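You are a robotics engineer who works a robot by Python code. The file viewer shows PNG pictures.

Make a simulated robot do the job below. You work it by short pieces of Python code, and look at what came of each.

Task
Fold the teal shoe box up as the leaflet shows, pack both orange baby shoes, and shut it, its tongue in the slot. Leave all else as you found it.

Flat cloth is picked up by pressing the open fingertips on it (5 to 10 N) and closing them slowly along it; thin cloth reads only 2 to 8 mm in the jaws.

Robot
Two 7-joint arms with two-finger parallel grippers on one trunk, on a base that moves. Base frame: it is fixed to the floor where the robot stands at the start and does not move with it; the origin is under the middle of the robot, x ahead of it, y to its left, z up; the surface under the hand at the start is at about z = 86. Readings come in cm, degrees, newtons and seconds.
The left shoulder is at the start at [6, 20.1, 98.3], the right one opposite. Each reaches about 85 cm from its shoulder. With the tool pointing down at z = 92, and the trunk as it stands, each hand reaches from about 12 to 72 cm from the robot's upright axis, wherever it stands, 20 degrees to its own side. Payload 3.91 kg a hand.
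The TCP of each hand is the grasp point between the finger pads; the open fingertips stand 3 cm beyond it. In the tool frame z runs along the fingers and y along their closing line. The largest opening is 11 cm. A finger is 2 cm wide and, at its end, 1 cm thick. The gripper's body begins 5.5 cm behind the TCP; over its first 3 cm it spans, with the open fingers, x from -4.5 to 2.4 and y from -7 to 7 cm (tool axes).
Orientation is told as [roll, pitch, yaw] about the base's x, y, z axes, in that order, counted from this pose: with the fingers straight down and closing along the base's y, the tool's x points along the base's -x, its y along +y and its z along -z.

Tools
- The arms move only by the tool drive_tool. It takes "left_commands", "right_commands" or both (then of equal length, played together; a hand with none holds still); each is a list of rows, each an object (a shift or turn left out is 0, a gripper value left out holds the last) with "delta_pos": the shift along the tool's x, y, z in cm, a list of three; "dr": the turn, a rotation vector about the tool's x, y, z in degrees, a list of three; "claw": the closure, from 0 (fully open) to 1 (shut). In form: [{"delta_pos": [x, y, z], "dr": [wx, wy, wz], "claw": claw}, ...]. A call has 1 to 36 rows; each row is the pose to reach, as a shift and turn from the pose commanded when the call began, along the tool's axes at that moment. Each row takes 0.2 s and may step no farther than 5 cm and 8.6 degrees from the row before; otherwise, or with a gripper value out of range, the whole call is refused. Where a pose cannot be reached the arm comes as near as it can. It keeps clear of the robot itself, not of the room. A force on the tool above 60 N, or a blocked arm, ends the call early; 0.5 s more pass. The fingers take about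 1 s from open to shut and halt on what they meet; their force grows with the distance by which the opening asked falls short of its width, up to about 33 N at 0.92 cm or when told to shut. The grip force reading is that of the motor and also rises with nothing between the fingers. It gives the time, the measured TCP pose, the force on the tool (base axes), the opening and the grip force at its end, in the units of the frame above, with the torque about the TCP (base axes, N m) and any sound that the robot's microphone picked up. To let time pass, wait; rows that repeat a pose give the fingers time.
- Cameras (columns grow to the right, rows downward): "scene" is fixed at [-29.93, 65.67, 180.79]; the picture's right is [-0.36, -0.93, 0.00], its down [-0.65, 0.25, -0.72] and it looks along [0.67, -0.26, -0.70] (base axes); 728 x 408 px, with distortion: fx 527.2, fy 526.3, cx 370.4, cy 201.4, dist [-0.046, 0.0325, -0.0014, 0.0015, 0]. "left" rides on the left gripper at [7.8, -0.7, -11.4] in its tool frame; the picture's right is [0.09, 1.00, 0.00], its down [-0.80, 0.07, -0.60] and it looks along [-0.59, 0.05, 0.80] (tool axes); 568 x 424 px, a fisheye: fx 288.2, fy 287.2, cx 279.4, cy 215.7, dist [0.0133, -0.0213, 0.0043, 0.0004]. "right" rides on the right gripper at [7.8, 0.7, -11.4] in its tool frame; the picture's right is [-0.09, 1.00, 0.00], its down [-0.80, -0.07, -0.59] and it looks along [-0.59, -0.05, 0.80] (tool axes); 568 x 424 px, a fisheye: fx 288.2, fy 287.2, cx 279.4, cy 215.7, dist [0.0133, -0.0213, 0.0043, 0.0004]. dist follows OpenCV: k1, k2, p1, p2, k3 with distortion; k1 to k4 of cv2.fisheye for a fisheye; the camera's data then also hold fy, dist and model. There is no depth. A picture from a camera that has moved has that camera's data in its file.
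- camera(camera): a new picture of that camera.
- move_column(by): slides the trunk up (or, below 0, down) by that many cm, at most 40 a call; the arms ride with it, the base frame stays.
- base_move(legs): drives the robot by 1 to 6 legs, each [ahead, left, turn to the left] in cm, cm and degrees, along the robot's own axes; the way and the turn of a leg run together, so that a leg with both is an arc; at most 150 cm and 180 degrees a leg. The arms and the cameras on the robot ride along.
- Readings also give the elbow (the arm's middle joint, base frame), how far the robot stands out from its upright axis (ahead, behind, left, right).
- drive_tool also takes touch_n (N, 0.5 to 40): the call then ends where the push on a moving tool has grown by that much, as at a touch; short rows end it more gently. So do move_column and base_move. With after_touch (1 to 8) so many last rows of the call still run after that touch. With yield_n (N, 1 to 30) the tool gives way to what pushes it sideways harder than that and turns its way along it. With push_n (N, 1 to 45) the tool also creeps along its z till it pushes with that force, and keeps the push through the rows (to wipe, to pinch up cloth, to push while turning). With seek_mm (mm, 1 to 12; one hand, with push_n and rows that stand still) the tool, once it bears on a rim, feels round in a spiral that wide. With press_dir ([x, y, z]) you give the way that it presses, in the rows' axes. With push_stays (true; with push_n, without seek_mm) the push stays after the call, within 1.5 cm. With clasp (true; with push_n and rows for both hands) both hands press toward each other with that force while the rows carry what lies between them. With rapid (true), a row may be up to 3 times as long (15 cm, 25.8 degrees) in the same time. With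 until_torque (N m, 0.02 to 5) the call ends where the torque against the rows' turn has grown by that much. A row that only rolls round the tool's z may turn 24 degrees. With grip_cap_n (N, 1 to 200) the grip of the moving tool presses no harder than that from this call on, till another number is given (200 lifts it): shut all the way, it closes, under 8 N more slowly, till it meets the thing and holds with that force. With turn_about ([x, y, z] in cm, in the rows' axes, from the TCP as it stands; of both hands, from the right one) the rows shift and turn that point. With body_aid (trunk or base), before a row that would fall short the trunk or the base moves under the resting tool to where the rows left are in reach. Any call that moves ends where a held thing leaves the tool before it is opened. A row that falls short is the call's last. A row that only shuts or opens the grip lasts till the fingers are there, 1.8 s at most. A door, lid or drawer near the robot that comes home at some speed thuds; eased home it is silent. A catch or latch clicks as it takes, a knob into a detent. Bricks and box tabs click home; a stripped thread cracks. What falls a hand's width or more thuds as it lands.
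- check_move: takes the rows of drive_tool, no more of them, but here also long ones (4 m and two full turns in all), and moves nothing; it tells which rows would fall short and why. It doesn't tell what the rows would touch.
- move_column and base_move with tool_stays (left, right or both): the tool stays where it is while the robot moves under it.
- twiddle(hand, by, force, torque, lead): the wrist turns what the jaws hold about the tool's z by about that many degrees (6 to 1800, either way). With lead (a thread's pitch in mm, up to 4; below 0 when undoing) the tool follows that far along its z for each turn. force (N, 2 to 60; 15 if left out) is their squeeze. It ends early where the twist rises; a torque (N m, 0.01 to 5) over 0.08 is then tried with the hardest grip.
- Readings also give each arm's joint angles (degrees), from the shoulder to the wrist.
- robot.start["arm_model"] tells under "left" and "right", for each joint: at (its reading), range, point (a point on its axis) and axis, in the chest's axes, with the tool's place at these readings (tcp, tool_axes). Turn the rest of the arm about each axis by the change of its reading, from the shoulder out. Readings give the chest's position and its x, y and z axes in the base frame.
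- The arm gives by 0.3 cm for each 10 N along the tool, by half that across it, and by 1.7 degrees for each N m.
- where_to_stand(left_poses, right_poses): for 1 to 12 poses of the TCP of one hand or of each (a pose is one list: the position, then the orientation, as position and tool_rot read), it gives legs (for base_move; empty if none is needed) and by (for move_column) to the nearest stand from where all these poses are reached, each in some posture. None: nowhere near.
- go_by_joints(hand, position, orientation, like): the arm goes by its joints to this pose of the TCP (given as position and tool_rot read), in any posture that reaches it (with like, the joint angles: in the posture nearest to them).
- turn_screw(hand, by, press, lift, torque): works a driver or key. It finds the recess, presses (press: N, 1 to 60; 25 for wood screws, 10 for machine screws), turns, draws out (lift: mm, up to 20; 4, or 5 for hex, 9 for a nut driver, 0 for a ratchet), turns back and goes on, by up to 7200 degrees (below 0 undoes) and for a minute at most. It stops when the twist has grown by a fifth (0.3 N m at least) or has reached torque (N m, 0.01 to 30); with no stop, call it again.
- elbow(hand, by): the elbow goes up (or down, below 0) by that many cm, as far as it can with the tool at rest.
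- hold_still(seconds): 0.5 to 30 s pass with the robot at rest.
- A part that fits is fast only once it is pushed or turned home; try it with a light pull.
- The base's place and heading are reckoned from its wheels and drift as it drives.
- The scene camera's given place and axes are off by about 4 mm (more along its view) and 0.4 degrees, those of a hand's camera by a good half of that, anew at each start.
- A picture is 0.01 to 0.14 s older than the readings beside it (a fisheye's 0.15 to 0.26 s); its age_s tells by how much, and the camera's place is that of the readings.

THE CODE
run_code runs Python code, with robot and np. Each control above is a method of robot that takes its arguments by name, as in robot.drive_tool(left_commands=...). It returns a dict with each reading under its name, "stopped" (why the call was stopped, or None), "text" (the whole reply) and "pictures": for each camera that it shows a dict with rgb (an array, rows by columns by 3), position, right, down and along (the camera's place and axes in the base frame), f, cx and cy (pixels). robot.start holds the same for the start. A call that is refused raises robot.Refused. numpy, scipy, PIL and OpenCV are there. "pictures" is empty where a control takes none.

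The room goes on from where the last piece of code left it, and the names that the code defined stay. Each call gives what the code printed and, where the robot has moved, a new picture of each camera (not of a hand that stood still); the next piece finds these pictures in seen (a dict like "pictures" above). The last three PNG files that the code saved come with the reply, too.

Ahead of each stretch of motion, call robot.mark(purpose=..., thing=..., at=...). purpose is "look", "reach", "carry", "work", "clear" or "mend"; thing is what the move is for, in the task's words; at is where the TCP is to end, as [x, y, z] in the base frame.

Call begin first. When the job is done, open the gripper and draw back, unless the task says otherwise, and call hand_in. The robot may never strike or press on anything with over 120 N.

Request:
begin()

```text
The code runs in /workdir/runs/start0.
time_s: 0.0
left_position: [37.96, 50.91, 102.79]
left_tool_rot: [-0.1, 0.1, 0.0]
left_wrist_force: [-0.4, 0.3, -0.1]
left_moment: [-0.01, -0.01, -0.03]
left_grip_width: 11.0
left_grip_force: 0.1
left_joint angles: [28.5, 11.0, -4.8, 77.2, -16.0, 80.9, -32.1]
left_elbow: [11.85, 34.33, 128.24]
right_position: [44.42, 4.33, 102.5]
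right_tool_rot: [-0.1, 0.0, 0.1]
right_wrist_force: [0.5, -0.9, -0.2]
right_moment: [-0.05, 0.01, 0.01]
right_grip_width: 11.02
right_grip_force: 0.1
right_joint angles: [-52.8, 39.1, -22.4, 75.1, -2.8, 79.3, 34.4]
right_elbow: [18.9, -13.2, 128.68]
trunk travel left (down, up): [-42.7, 16.3]
robot x, y, heading: [-0.11, 0.23, -0.0]
stands out: [49.6, 28.7, 57.9, 29.7]
chest position: [0.08, 0.1, 98.3]
chest axes: [[1.0, 0.0, -0.0016], [0.0, 1.0, -0.0013], [0.0016, 0.0013, 1.0]]
at 0 s; pictures: scene, right, left
```

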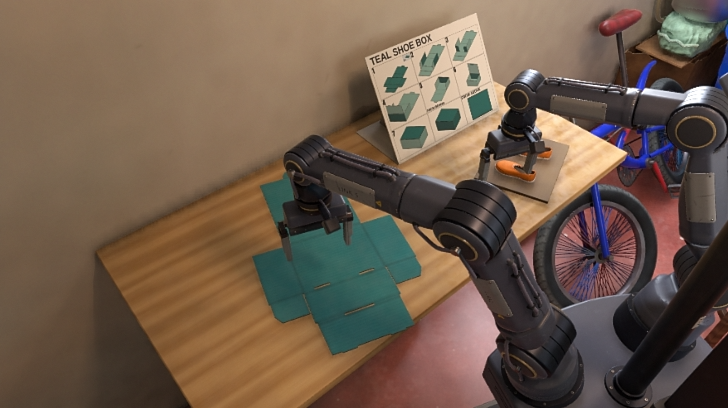

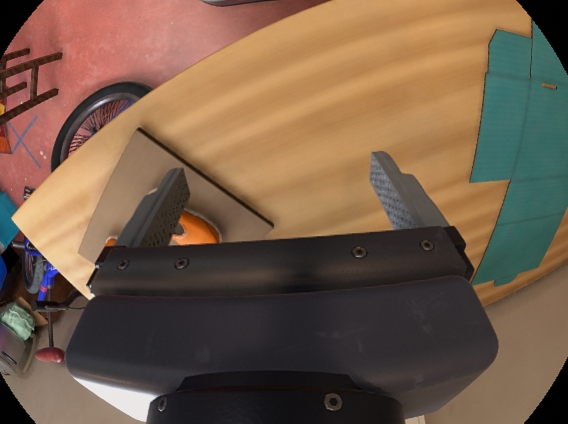

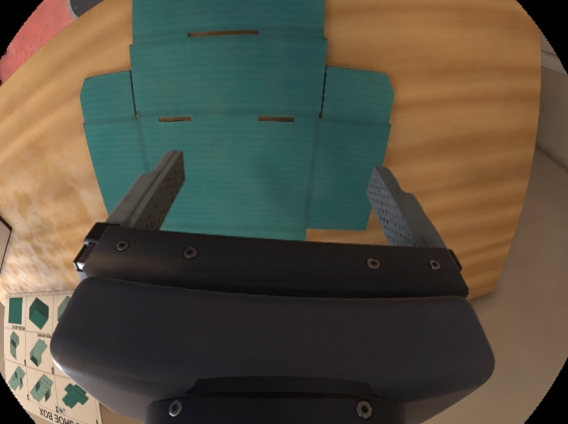

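```python
from PIL import Image
import cv2
print(robot.start.keys())
P=robot.start['pictures']
for k,v in P.items():
    print(k,{a:(b if a!='rgb' else b.shape) for a,b in v.items()})
def crop(img,box,s,name):
    im=Image.fromarray(img).crop(box); im=im.resize((int(im.width*s),int(im.height*s)),Image.LANCZOS); im.save(name)
crop(P['scene']['rgb'],(350,0,520,175),6,'a.png')
crop(P['scene']['rgb'],(230,150,450,370),4.5,'b.png')
crop(P['left']['rgb'],(0,280,120,424),7,'c.png')
print(robot.start['arm_model'])
```

```text
dict_keys(['stopped', 'text', 'time_s', 'left_position', 'left_tool_rot', 'left_wrist_force', 'left_moment', 'left_grip_width', 'left_grip_force', 'left_joint angles', 'left_elbow', 'right_position', 'right_tool_rot', 'right_wrist_force', 'right_moment', 'right_grip_width', 'right_grip_force', 'right_joint angles', 'right_elbow', 'trunk travel left (down, up)', 'robot x, y, heading', 'stands out', 'chest position', 'chest axes', 'pictures', 'arm_model'])
scene {'position': array([-29.93,  65.67, 180.79]), 'right': array([-0.3568, -0.9342,  0.    ]), 'down': array([-0.6527,  0.2493, -0.7154]), 'along': array([ 0.6683, -0.2553, -0.6987]), 'f': 527.2, 'cx': 370.4, 'cy': 201.4, 'fy': 526.3, 'dist': array([-0.046 ,  0.0325, -0.0014,  0.0015,  0.    ]), 'model': 'radial', 'age_s': 0.093, 'rgb': (408, 728, 3)}
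right {'position': array([ 36.52,   5.12, 113.63]), 'right': array([8.850e-02, 9.961e-01, 3.000e-04]), 'down': array([ 0.801 , -0.0714,  0.5943]), 'along': array([ 0.592 , -0.0524, -0.8042]), 'f': 288.2, 'cx': 279.4, 'cy': 215.7, 'fy': 287.2, 'dist': array([ 0.0133, -0.0213,  0.0043,  0.0004]), 'model': 'fisheye', 'age_s': 0.222, 'rgb': (424, 568, 3)}
left {'position': array([ 30.11,  50.23, 114.25]), 'right': array([-8.760e-02,  9.961e-01, -3.000e-04]), 'down': array([0.802 , 0.0707, 0.5932]), 'along': array([ 0.5909,  0.0518, -0.8051]), 'f': 288.2, 'cx': 279.4, 'cy': 215.7, 'fy': 287.2, 'dist': array([ 0.0133, -0.0213,  0.0043,  0.0004]), 'model': 'fisheye', 'age_s': 0.239, 'rgb': (424, 568, 3)}
{'left': {'at': [28.53, 10.98, -4.78, 77.22, -15.99, 80.9, -32.11], 'range': [[-129.0, 129.0], [-84.0, 118.0], [-147.0, 147.0], [2.0, 152.0], [-164.0, 164.0], [-115.0, 115.0], [-172.0, 172.0]], 'point': [[5.87, 14.51, -15.07], [5.85, 20.01, 0.06], [7.53, 24.28, 9.1], [11.46, 34.24, 30.2], [19.81, 39.48, 28.65], [37.56, 50.62, 25.35], [37.58, 50.63, 18.35]], 'axis': [[-0.0015, 0.3417, 0.9398], [-0.4771, 0.8257, -0.3009], [-0.1659, -0.4209, -0.8918], [-0.5473, 0.7916, -0.2718], [-0.8367, -0.5251, 0.1555], [-0.5316, 0.847, 0.0003], [-0.0021, -0.0017, 1.0]], 'slides': [False, False, False, False, False, False, False], 'tcp': [37.6, 50.66, 4.85], 'tool_axes': [[-1.0, 0.0, -0.0021], [0.0, 1.0, 0.0017], [0.0021, 0.0017, -1.0]]}, 'right': {'at': [-52.79, 39.05, -22.41, 75.13, -2.75, 79.33, 34.44], 'range': [[-129.0, 129.0], [-84.0, 118.0], [-147.0, 147.0], [2.0, 152.0], [-164.0, 164.0], [-115.0, 115.0], [-172.0, 172.0]], 'point': [[5.87, -14.73, -15.11], [5.85, -20.27, 0.01], [9.7, -18.2, 9.16], [18.68, -13.38, 30.51], [26.78, -7.83, 28.68], [43.99, 3.96, 24.81], [44.0, 3.97, 17.81]],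 'axis': [[0.0015, 0.3441, -0.9389], [-0.7967, 0.5678, 0.2069], [0.3796, 0.2039, 0.9024], [-0.5573, 0.829, 0.0471], [0.8112, 0.5556, -0.1825], [-0.5651, 0.825, -0.0001], [0.0023, 0.0015, -1.0]], 'slides': [False, False, False, False, False, False, False], 'tcp': [44.04, 3.99, 4.31], 'tool_axes': [[-1.0, 0.0004, -0.0023], [0.0004, 1.0, 0.0015], [0.0023, 0.0015, -1.0]]}}
at 0 s; pictures: a.png, b.png, c.png
```

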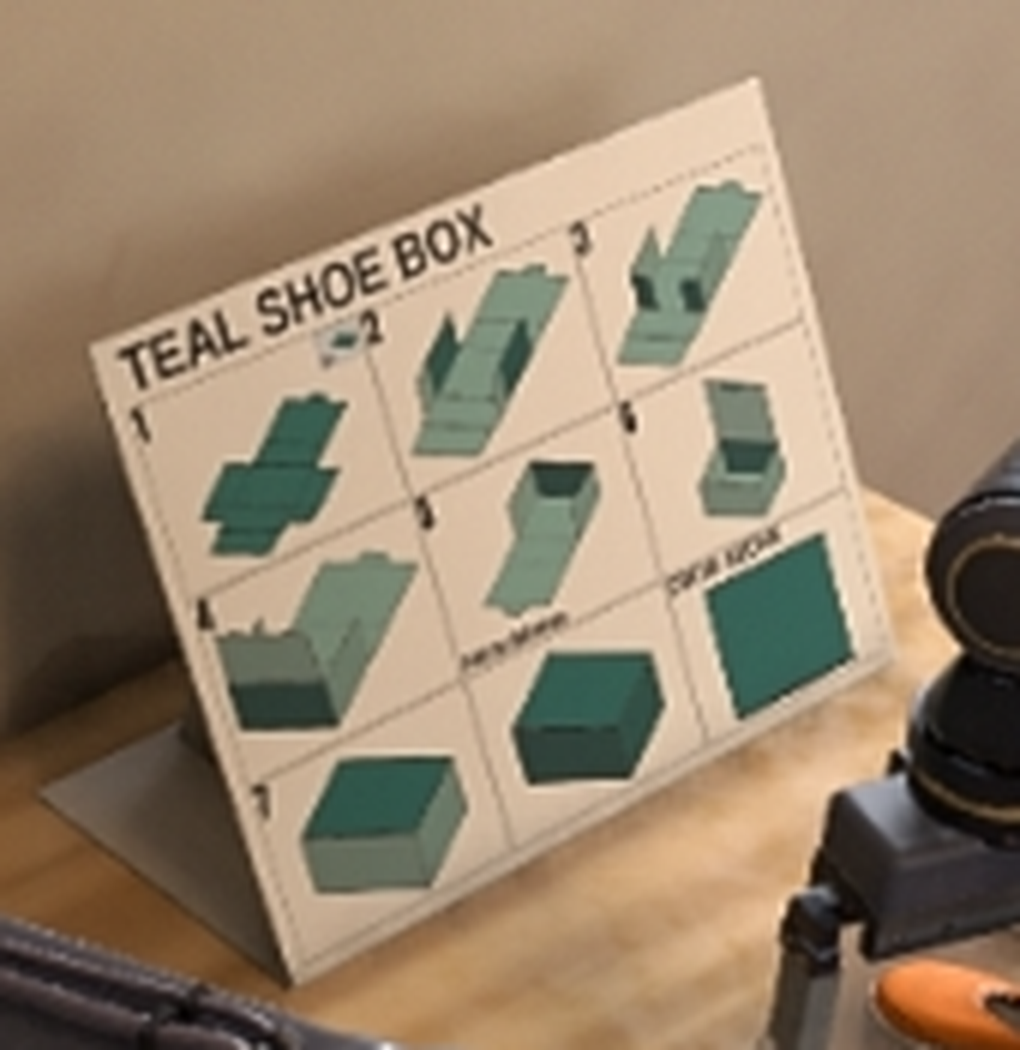

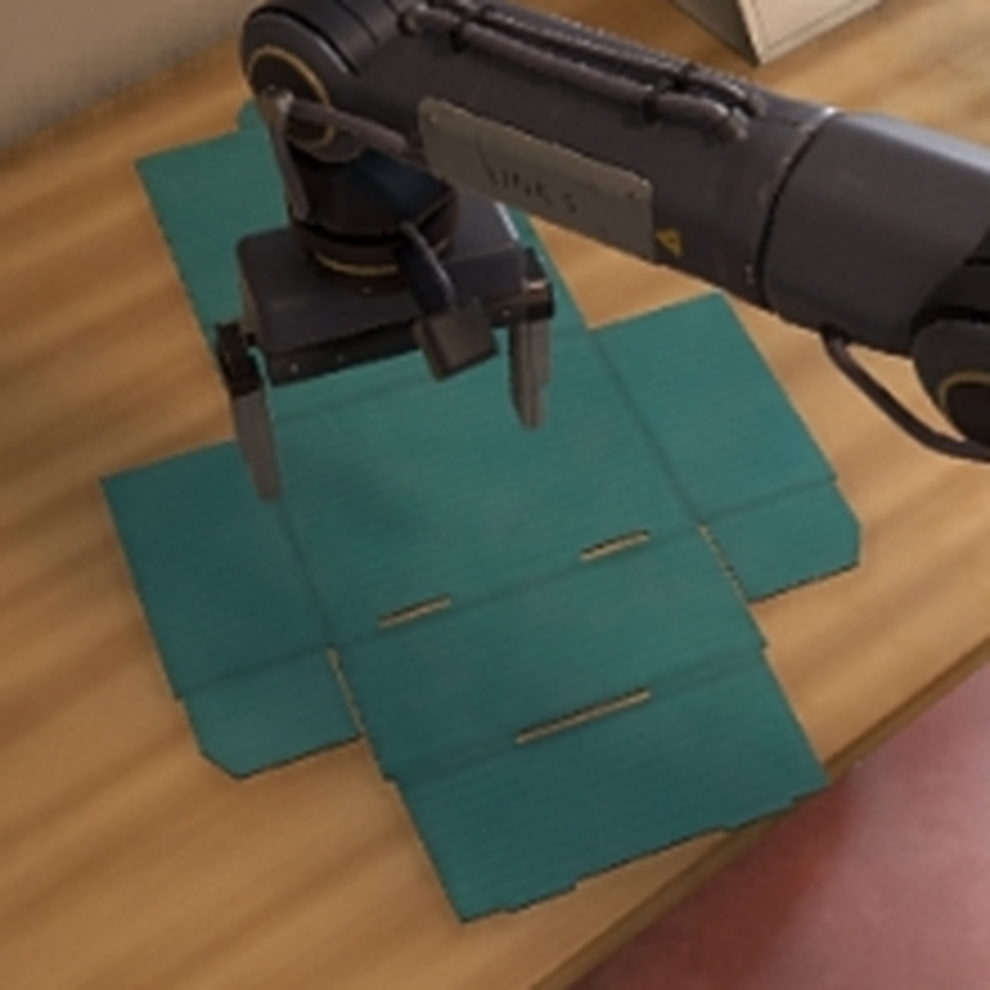

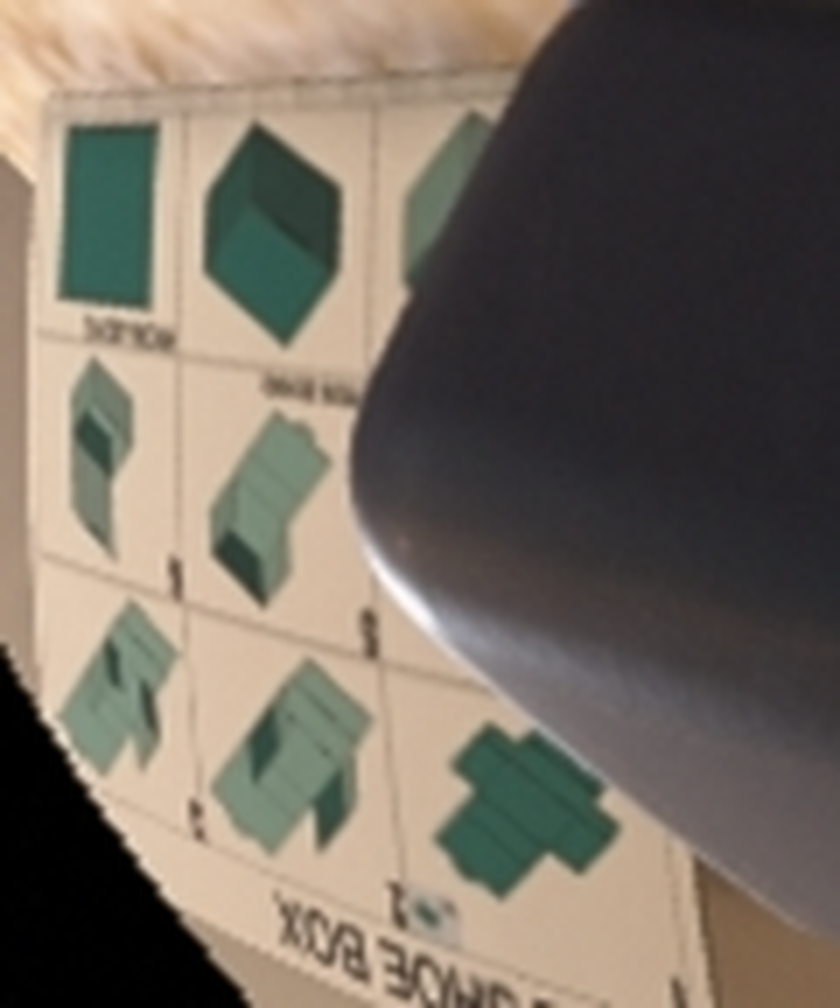

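```python
from scipy.spatial.transform import Rotation as Rot
from PIL import ImageDraw
def proj(c,X):
    X=np.atleast_2d(np.array(X,float)); d=X-c['position']
    x=d@c['right']; y=d@c['down']; z=d@c['along']; k=c['dist']
    if c['model']=='fisheye':
        r=np.hypot(x,y)+1e-12; th=np.arctan2(r,z); t2=th*th
        td=th*(1+k[0]*t2+k[1]*t2**2+k[2]*t2**3+k[3]*t2**4)
        u=td*x/r; v=td*y/r
    else:
        a=x/z;b=y/z;r2=a*a+b*b; g=1+k[0]*r2+k[1]*r2*r2+k[4]*r2**3
        u=a*g+2*k[2]*a*b+k[3]*(r2+2*a*a); v=b*g+k[2]*(r2+2*b*b)+2*k[3]*a*b
    return np.stack([c['f']*u+c['cx'],c['fy']*v+c['cy']],-1)
def ray(c,uv):
    uv=np.atleast_2d(np.array(uv,float)); K=np.array([[c['f'],0,c['cx']],[0,c['fy'],c['cy']],[0,0,1]])
    if c['model']=='fisheye':
        u=(uv[:,0]-c['cx'])/c['f']; v=(uv[:,1]-c['cy'])/c['fy']; td=np.hypot(u,v)+1e-12; th=td.copy(); k=c['dist']
        for i in range(30):
            t2=th*th; th=td/(1+k[0]*t2+k[1]*t2**2+k[2]*t2**3+k[3]*t2**4)
        d=np.stack([np.sin(th)*u/td,np.sin(th)*v/td,np.cos(th)],-1)
    else:
        p=cv2.undistortPoints(uv.reshape(-1,1,2),K,c['dist']).reshape(-1,2); d=np.c_[p,np.ones(len(p))]
    D=d@np.array([c['right'],c['down'],c['along']]); return D/np.linalg.norm(D,axis=1,keepdims=True)
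def bp(c,uv,z):
    D=ray(c,uv); t=(z-c['position'][2])/D[:,2]; return c['position']+D*t[:,None]
def tri(obs):
    A=np.zeros((3,3));b=np.zeros(3)
    for c,uv in obs:
        d=ray(c,uv)[0]; M=np.eye(3)-np.outer(d,d); A+=M; b+=M@c['position']
    X=np.linalg.solve(A,b); return X,[np.round(proj(c,X)[0]-uv,1) for c,uv in obs]
def avgcam(name,n=6):
    cs=[robot.camera(camera=name)['pictures'][name] for i in range(n)]
    c=dict(cs[-1]); c['rgb']=np.mean([x['rgb'].astype(float) for x in cs],0).round().astype(np.uint8); return c
def ortho(c,x0,x1,y0,y1,z,s=12,name=None,grid=5):
    xs=np.arange(x1,x0,-1/s); ys=np.arange(y1,y0,-1/s)
    XX,YY=np.meshgrid(xs,ys,indexing='ij'); uv=proj(c,np.c_[XX.ravel(),YY.ravel(),np.full(XX.size,z)]).reshape(*XX.shape,2).astype(np.float32)
    im=Image.fromarray(cv2.remap(c['rgb'],uv[...,0],uv[...,1],cv2.INTER_CUBIC)); d=ImageDraw.Draw(im,'RGBA')
    if grid:
        for x in range(int(np.ceil(x0/grid))*grid,int(x1)+1,grid):
            d.line([(0,(x1-x)*s),(im.width,(x1-x)*s)],fill=(255,255,255,60)); d.text((2,(x1-x)*s),str(x),fill=(255,255,0,255))
        for y in range(int(np.ceil(y0/grid))*grid,int(y1)+1,grid):
            d.line([((y1-y)*s,0),((y1-y)*s,im.height)],fill=(255,255,255,60)); d.text(((y1-y)*s+2,2),str(y),fill=(255,255,0,255))
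    if name: im.save(name)
    return im
S0=avgcam('scene');L0=avgcam('left');R0=avgcam('right')
np.set_printoptions(precision=2,suppress=True)
print(tri([(S0,(230+380/4.5-.5,150+622/4.5-.5)),(L0,(293.5,119.5))]))
print(tri([(S0,(230+648/4.5-.5,150+537/4.5-.5)),(L0,(159,120))]))
print(tri([(S0,(230+103/4.5-.5,150+481/4.5-.5)),(L0,(366,230))]))
ortho(S0,10,90,-40,90,86,8,'a.png'); ortho(L0,10,80,15,85,86,14,'b.png'); ortho(R0,10,90,-40,70,86,9,'c.png')
```

```text
(array([38.31, 52.48, 87.65]), [array([1. , 0.2]), array([2. , 1.3])])
(array([39.07, 38.63, 87.08]), [array([-0.2,  0.3]), array([-0.7,  0.3])])
(array([52.03, 63.29, 86.88]), [array([0.8, 1.7]), array([0.3, 3.4])])
at 0 s; pictures: a.png, b.png, c.png
```

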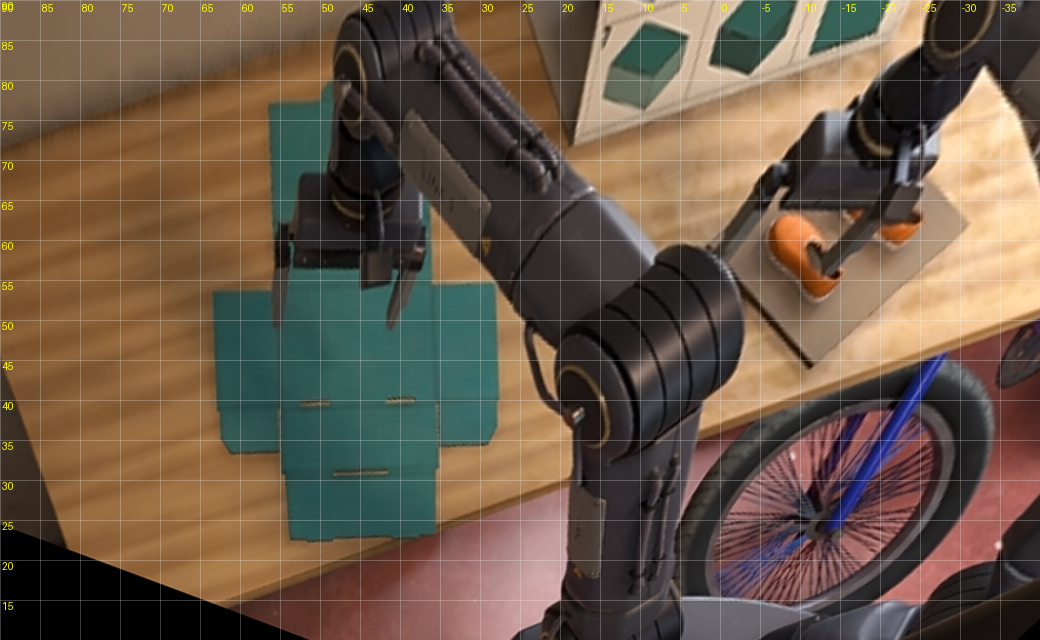

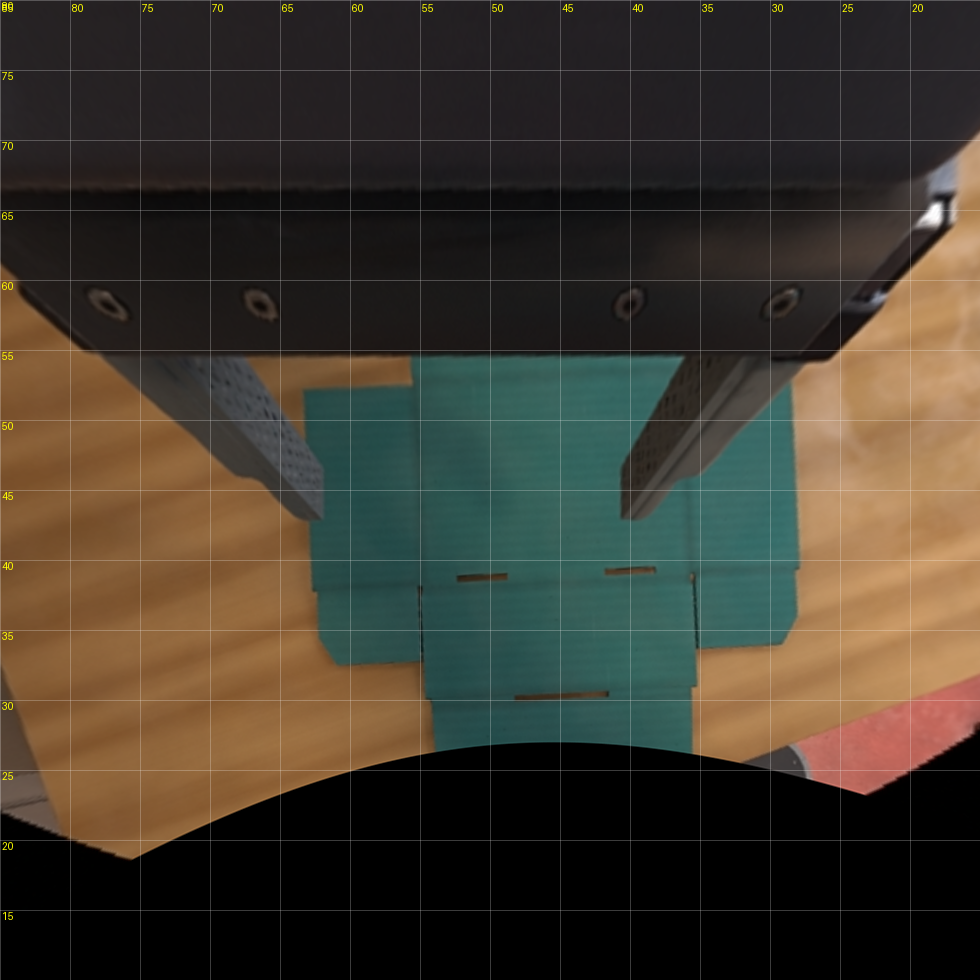

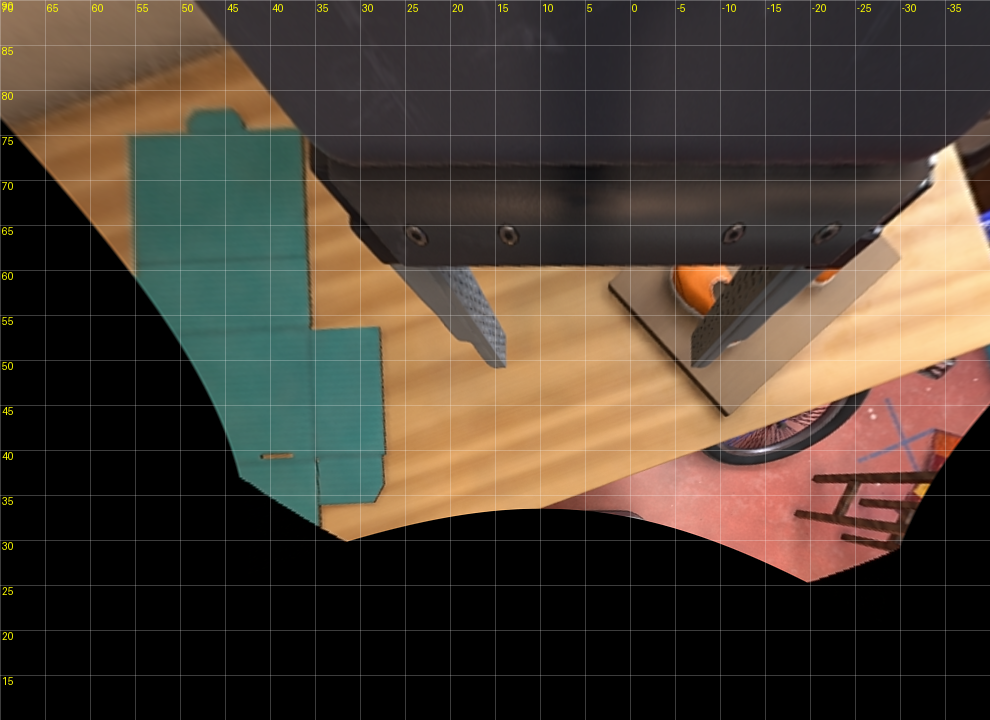

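```python
S0=avgcam('scene',16)
src=np.float32([[350+88/6,343/6],[350+757/6,76/6],[350+893/6,668/6],[350+293/6,988/6]])-0.5
H=cv2.getPerspectiveTransform(src,np.float32([[0,0],[1200,0],[1200,1000],[0,1000]]))
w=cv2.warpPerspective(S0['rgb'],H,(1200,1000),flags=cv2.INTER_LANCZOS4)
w=cv2.addWeighted(w,1.8,cv2.GaussianBlur(w,(0,0),8),-0.8,0)
Image.fromarray(w).save('a.png')
crop(S0['rgb'],(0,0,728,408),2,'b.png')
crop(L0['rgb'],(60,0,460,260),3.5,'c.png')
print(bp(S0,[(320,407),(480,407),(470,290)],0))
```

```text
[[ 52.22  53.36   0.  ]
 [ 32.06   0.67   0.  ]
 [ 78.28 -20.38   0.  ]]
at 0 s; pictures: a.png, b.png, c.png
```

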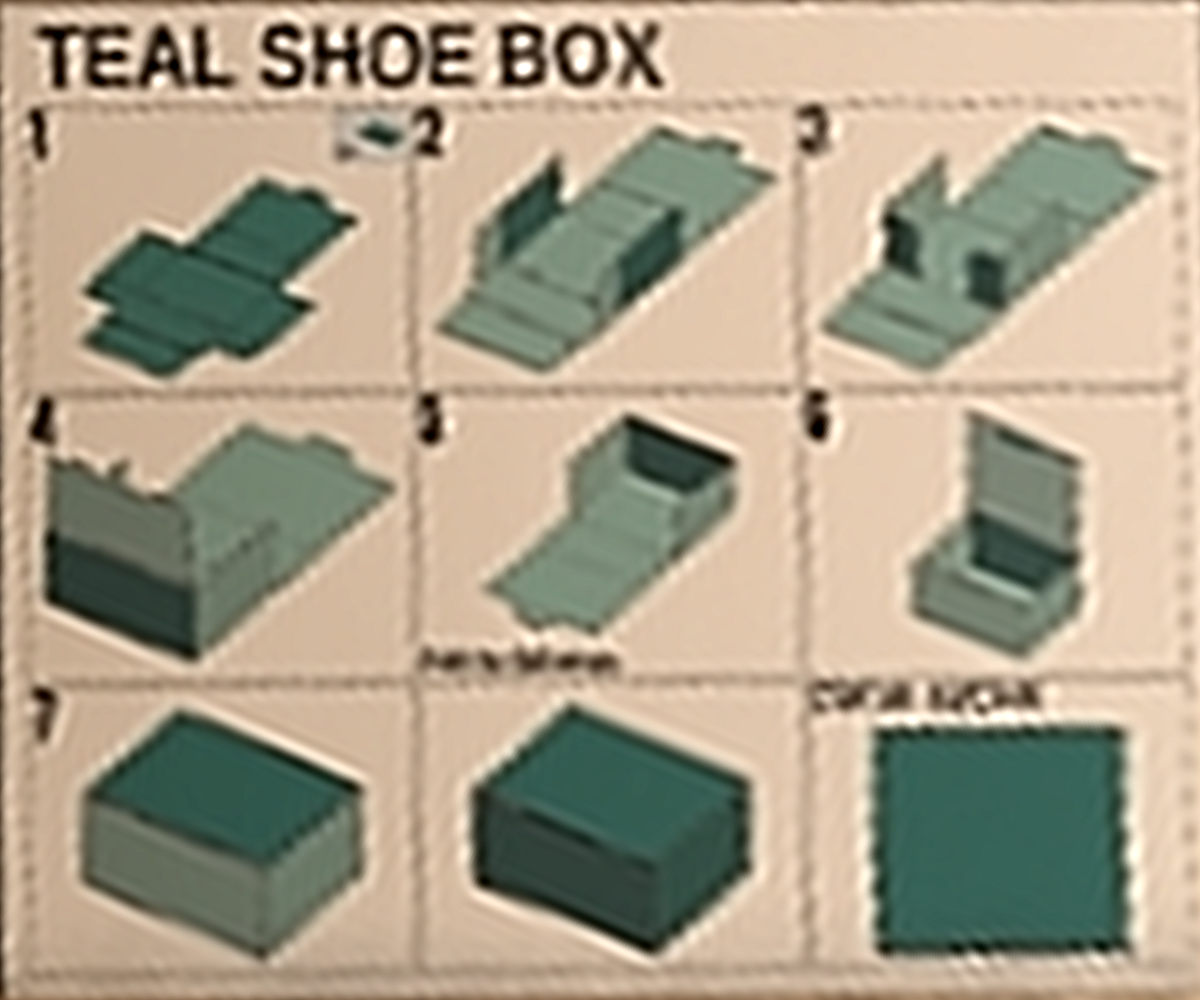

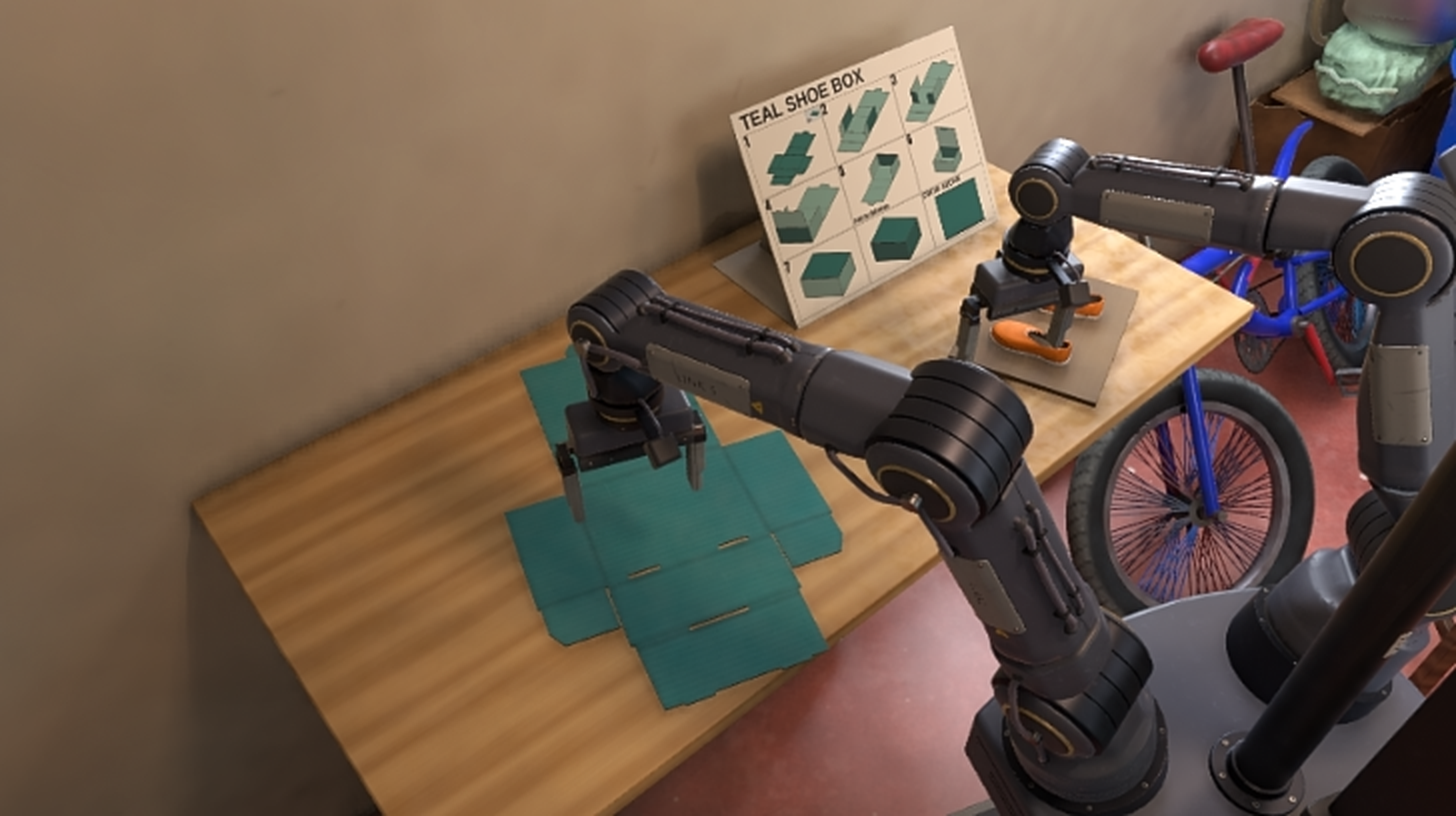

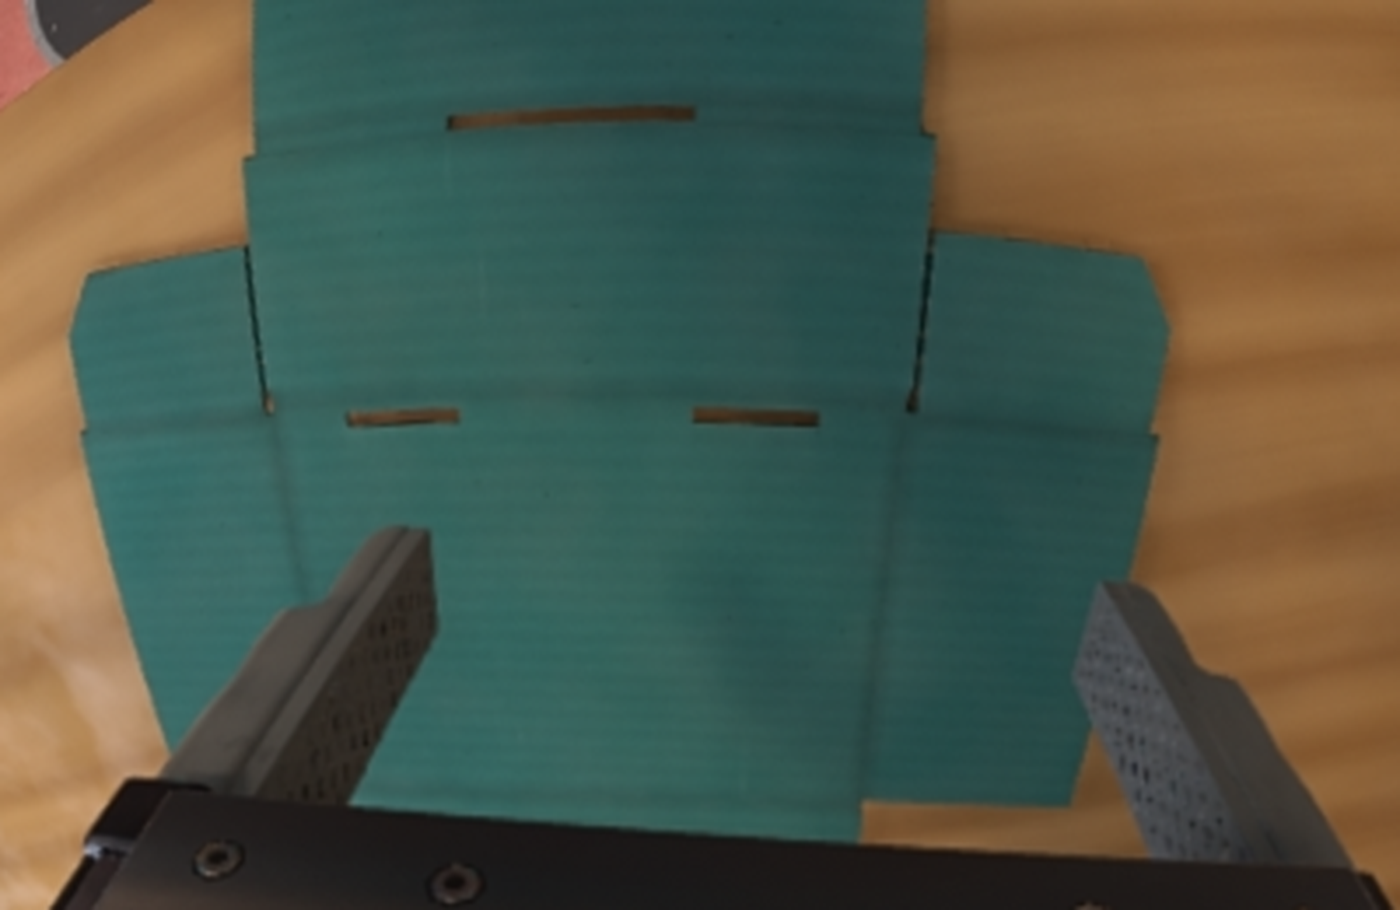

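```python
R00=np.diag([-1.,1,-1])
def Rrpy(r): return Rot.from_euler('xyz',r,degrees=True).as_matrix()@R00
def rpy(R): return Rot.from_matrix(R@R00).as_euler('xyz',degrees=True)
ST=dict(robot.start)
def upd(r,show=True):
    global ST
    ST.update({k:v for k,v in r.items() if k!='pictures'})
    if show:
        for h in('left','right'):
            print(h,'p',ST[h+'_position'],'rot',ST[h+'_tool_rot'],'F',ST[h+'_wrist_force'],'M',ST[h+'_moment'],'w',ST[h+'_grip_width'],ST[h+'_grip_force'])
        known=('time_s','left_','right_','trunk','robot x','stands','chest')
        print('t',ST['time_s'],'stopped:',r['stopped'],[l for l in r['text'].split('\n') if not l.startswith(known)])
    return r
robot.mark(purpose='reach',thing='teal shoe box',at=[38,51,102.8])
r=upd(robot.base_move(legs=[[6,13,33]],tool_stays='both'))
print(r['text'])
```

```text
left p [37.8, 51.26, 102.86] rot [-0.1, -0.1, 0.4] F [-0.2, -0.1, 0.1] M [-0.01, 0.0, -0.01] w 11.0 0.1
right p [44.58, 4.69, 102.42] rot [0.0, 0.1, 0.7] F [-0.6, -0.5, -0.8] M [0.0, -0.01, 0.01] w 11.02 0.1
t 5.3 stopped: None []
time_s: 5.3
left_position: [37.8, 51.26, 102.86]
left_tool_rot: [-0.1, -0.1, 0.4]
left_wrist_force: [-0.2, -0.1, 0.1]
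left_moment: [-0.01, 0.0, -0.01]
left_grip_width: 11.0
left_grip_force: 0.1
left_joint angles: [-12.3, 30.9, 13.5, 75.4, -25.1, 83.7, -3.8]
left_elbow: [6.71, 48.76, 126.55]
right_position: [44.58, 4.69, 102.42]
right_tool_rot: [0.0, 0.1, 0.7]
right_wrist_force: [-0.6, -0.5, -0.8]
right_moment: [0.0, -0.01, 0.01]
right_grip_width: 11.02
right_grip_force: 0.1
right_joint angles: [-43.5, -15.1, -38.5, 112.5, -29.5, 82.8, 43.6]
right_elbow: [22.24, -16.98, 126.66]
trunk travel left (down, up): [-42.7, 16.3]
robot x, y, heading: [1.96, 14.03, 33.1]
stands out: [55.3, 28.7, 34.1, 44.2]
chest position: [2.25, 14.04, 98.23]
chest axes: [[0.8345, 0.5509, -0.0013], [-0.5509, 0.8345, 0.0005], [0.0014, 0.0003, 1.0]]
at 5 s; pictures: scene, right
```

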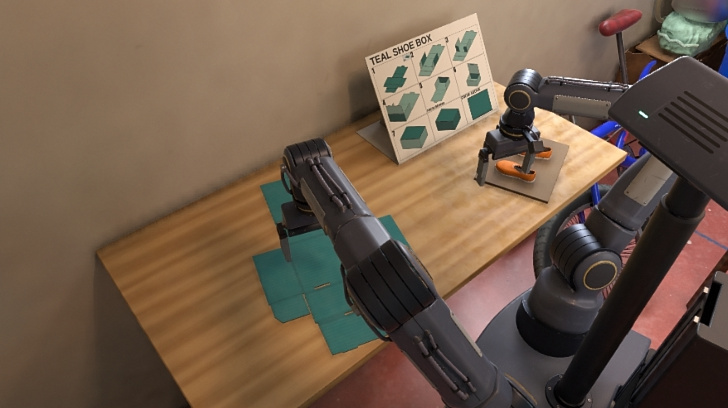

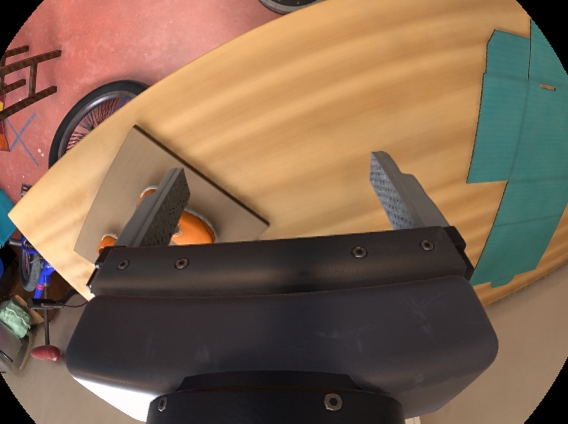

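```python
L1=avgcam('left');R1=avgcam('right')
ortho(L1,26,56,25,66,85.8,30,'a.png',grid=2); ortho(R1,30,82,24,60,85.8,22,'b.png',grid=2)
print(L1['position'],L1['along'],R1['position'],R1['along'])
```

```text
[ 29.96  50.52 114.26] [ 0.59  0.05 -0.8 ] [ 36.73   5.29 113.69] [ 0.59 -0.05 -0.8 ]
at 5 s; pictures: a.png, b.png
```

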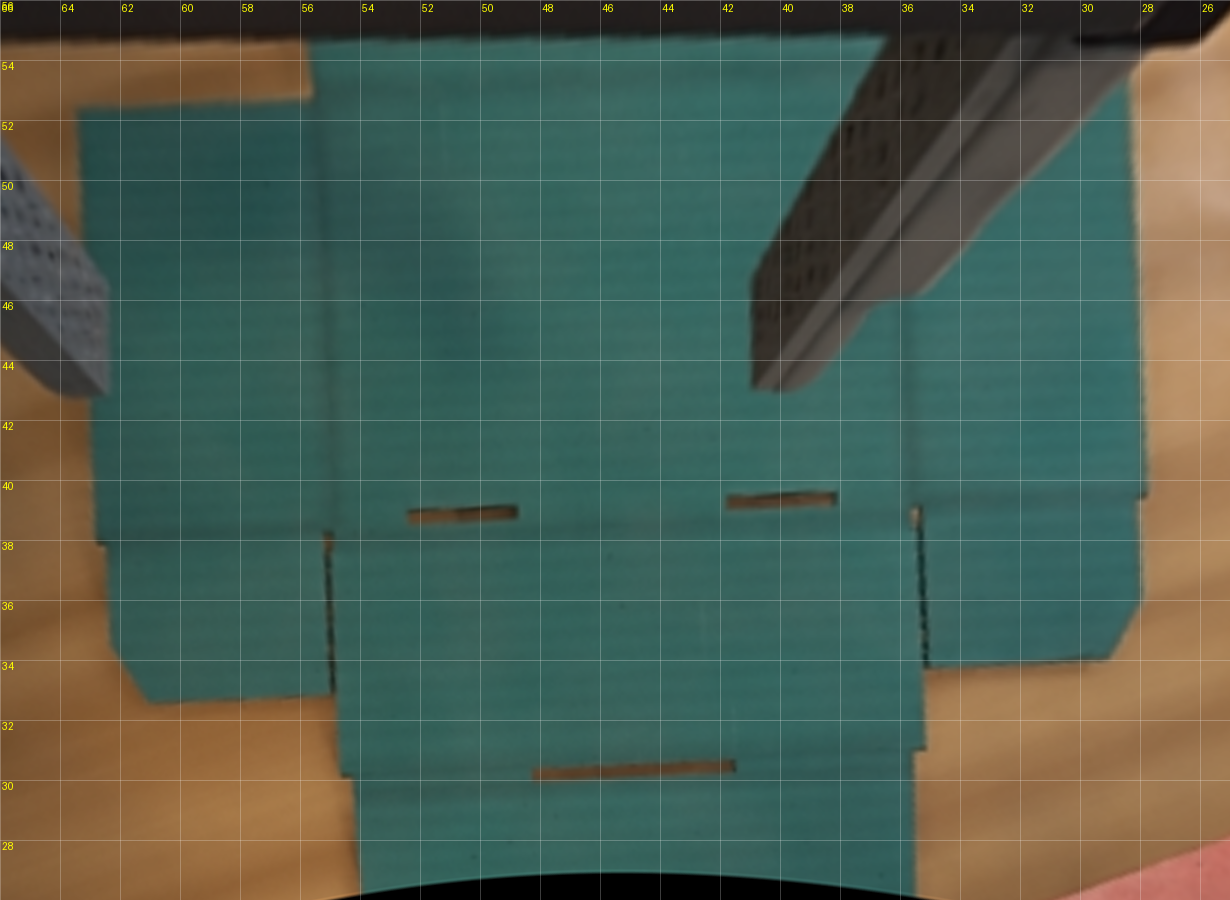

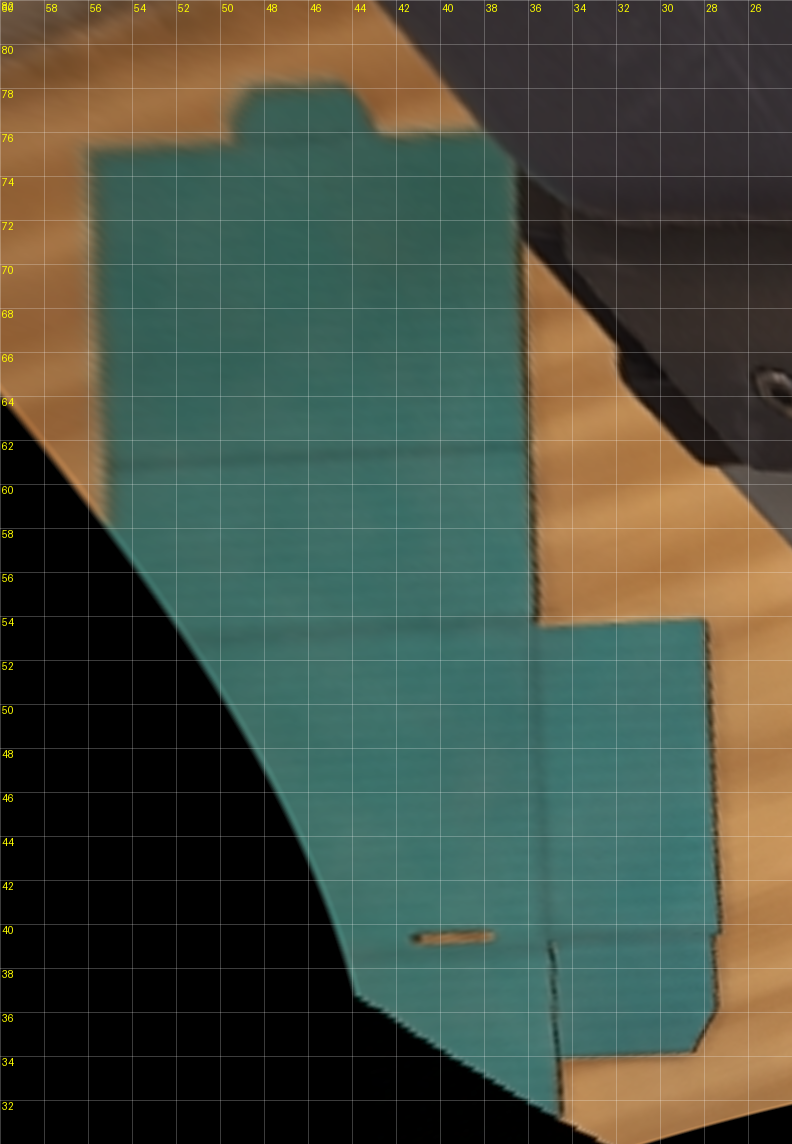

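```python
from scipy.interpolate import PchipInterpolator
BOX=dict(o=np.array([45.85,45.65,85.7]),yaw=2.6)
def Rz(a): return Rot.from_euler('z',a,degrees=True).as_matrix()
def Rx(a): return Rot.from_euler('x',a,degrees=True).as_matrix()
def Ry(a): return Rot.from_euler('y',a,degrees=True).as_matrix()
def B(p): return BOX['o']+np.array(p,float)@Rz(BOX['yaw']).T
def Bi(p): return (np.array(p,float)-BOX['o'])@Rz(BOX['yaw'])
def BR(M=np.eye(3)): return Rz(BOX['yaw'])@M@R00
def meas(h): return np.array(ST[h+'_position'],float),Rrpy(ST[h+'_tool_rot'])
CMD={h:meas(h) for h in('left','right')}; OPEN={'left':11.,'right':11.}
def pose(pb,M=np.eye(3),tp=(0,0,3),w=None):
    "tool point tp at box point pb"
    R=BR(M); return (B(pb)-R@np.array(tp,float),R,w)
def rows_of(h,poses):
    p0,R0_=CMD[h]; out=[]
    for p,R,w in poses:
        d={'delta_pos':(R0_.T@(p-p0)).round(4).tolist(),'dr':Rot.from_matrix(R0_.T@R).as_rotvec(degrees=True).round(4).tolist()}
        if w is not None: d['claw']=float(np.clip(1-w/11,0,1))
        out.append(d)
    return out
def spline(h,keys,n=None,v=3.2,wv=6.5,ease=True,start=None):
    p0,R0_=CMD[h] if start is None else start[:2]
    ps=[p0]+[k[0] for k in keys]; Rs=[R0_]+[k[1] for k in keys]; ws=[OPEN[h] if start is None else start[2]]
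    for k in keys: ws.append(ws[-1] if k[2] is None else k[2])
    rv=[Rot.from_matrix(R0_.T@R).as_rotvec(degrees=True) for R in Rs]
    seg=[max(np.linalg.norm(ps[i+1]-ps[i])/v,np.degrees(Rot.from_matrix(Rs[i].T@Rs[i+1]).magnitude())/wv,abs(ws[i+1]-ws[i])/2.2,0.3) for i in range(len(keys))]
    t=np.r_[0,np.cumsum(seg)]; f=PchipInterpolator(t,np.c_[ps,rv,ws])
    if n is None: n=int(np.ceil(t[-1]*1.25))+1
    s=np.arange(1,n+1)/n
    if ease: s=0.45*s+0.55*(3*s*s-2*s**3)
    return [(q[:3],R0_@Rot.from_rotvec(q[3:6],degrees=True).as_matrix(),q[6]) for q in f(s*t[-1])]
def play(left=None,right=None,check=False,show=True,**kw):
    a={}
    if left: a['left_commands']=rows_of('left',left)
    if right: a['right_commands']=rows_of('right',right)
    if check:
        r=robot.check_move(**a); print(r['text']); return r
    r=upd(robot.drive_tool(**a,**kw),show)
    for h,q in(('left',left),('right',right)):
        if q:
            if r['stopped'] or 'push_n' in kw or 'yield_n' in kw: CMD[h]=meas(h)
            else: CMD[h]=(q[-1][0].copy(),q[-1][1].copy())
            ww=[x[2] for x in q if x[2] is not None]
            if ww: OPEN[h]=ww[-1]
            if show: print(h,'box tip',Bi(meas(h)[0]+3*meas(h)[1][:,2]),'err',meas(h)[0]-q[-1][0])
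    return r
def go(left=None,right=None,v=3.2,wv=6.5,n=None,**kw):
    if n is None: n=max(len(spline(h,k,v=v,wv=wv)) for h,k in(('left',left),('right',right)) if k)
    return play(spline('left',left,n,v,wv) if left else None,spline('right',right,n,v,wv) if right else None,**kw)
kl=[pose((1.5,9.6,2.0))]; kr=[pose((0,-15,7),Rx(2)),pose((0,-18.8,2.0),Rx(2.5),tp=(0,-5.5,3))]
print(kr[-1][0],rpy(kr[-1][1]),kr[-1][1][:,2])
go(kl,kr,check=True)
```

```text
[46.46 32.23 90.94] [2.5 0.  2.6] [-0.    0.04 -1.  ]
every row is in reach
at 5 s; pictures: scene
```

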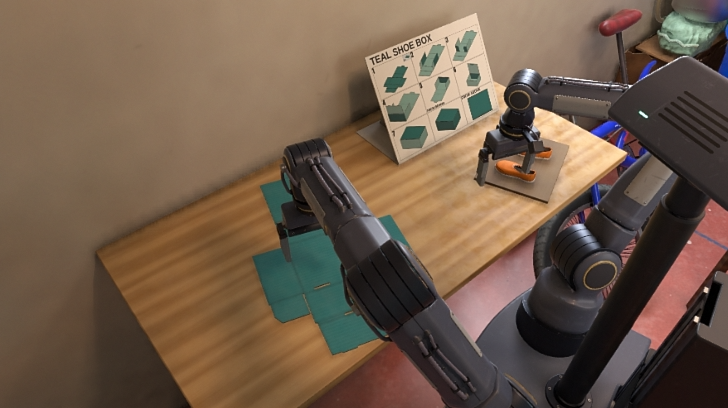

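```python
robot.mark(purpose='reach',thing='teal shoe box',at=kr[-1][0].tolist())
r=go(kl,kr)
def bortho(c,u0,u1,v0,v1,w,s=30,name=None,grid=1):
    c2=dict(c); M=Rz(BOX['yaw']); c2['position']=Bi(c['position'])
    for k in('right','down','along'): c2[k]=c[k]@M
    return ortho(c2,u0,u1,v0,v1,w,s,name,grid)
L2=avgcam('left',4);R2=avgcam('right',4)
bortho(L2,-14,10,-8,22,0,36,'a.png');bortho(R2,-14,10,-24,6,0,36,'b.png')
```

```text
left p [46.86, 55.51, 90.79] rot [0.0, 0.2, 2.4] F [0.2, -0.1, -0.8] M [-0.02, -0.01, 0.01] w 11.0 0.1
right p [46.27, 31.89, 91.04] rot [2.3, 0.0, 2.6] F [0.3, 0.7, -0.6] M [0.02, 0.01, -0.01] w 11.02 0.0
t 9.2 stopped: None ["left joints allow a turn about the tool's z of: [180.0, -210.0]", "right joints allow a turn about the tool's z of: [170.0, -250.0]"]
left box tip [1.45 9.8  2.09] err [-0.05  0.2   0.09]
right box tip [ -0.2  -13.64   2.34] err [-0.19 -0.34  0.1 ]
at 9 s; pictures: scene, right, left, a.png, b.png
```

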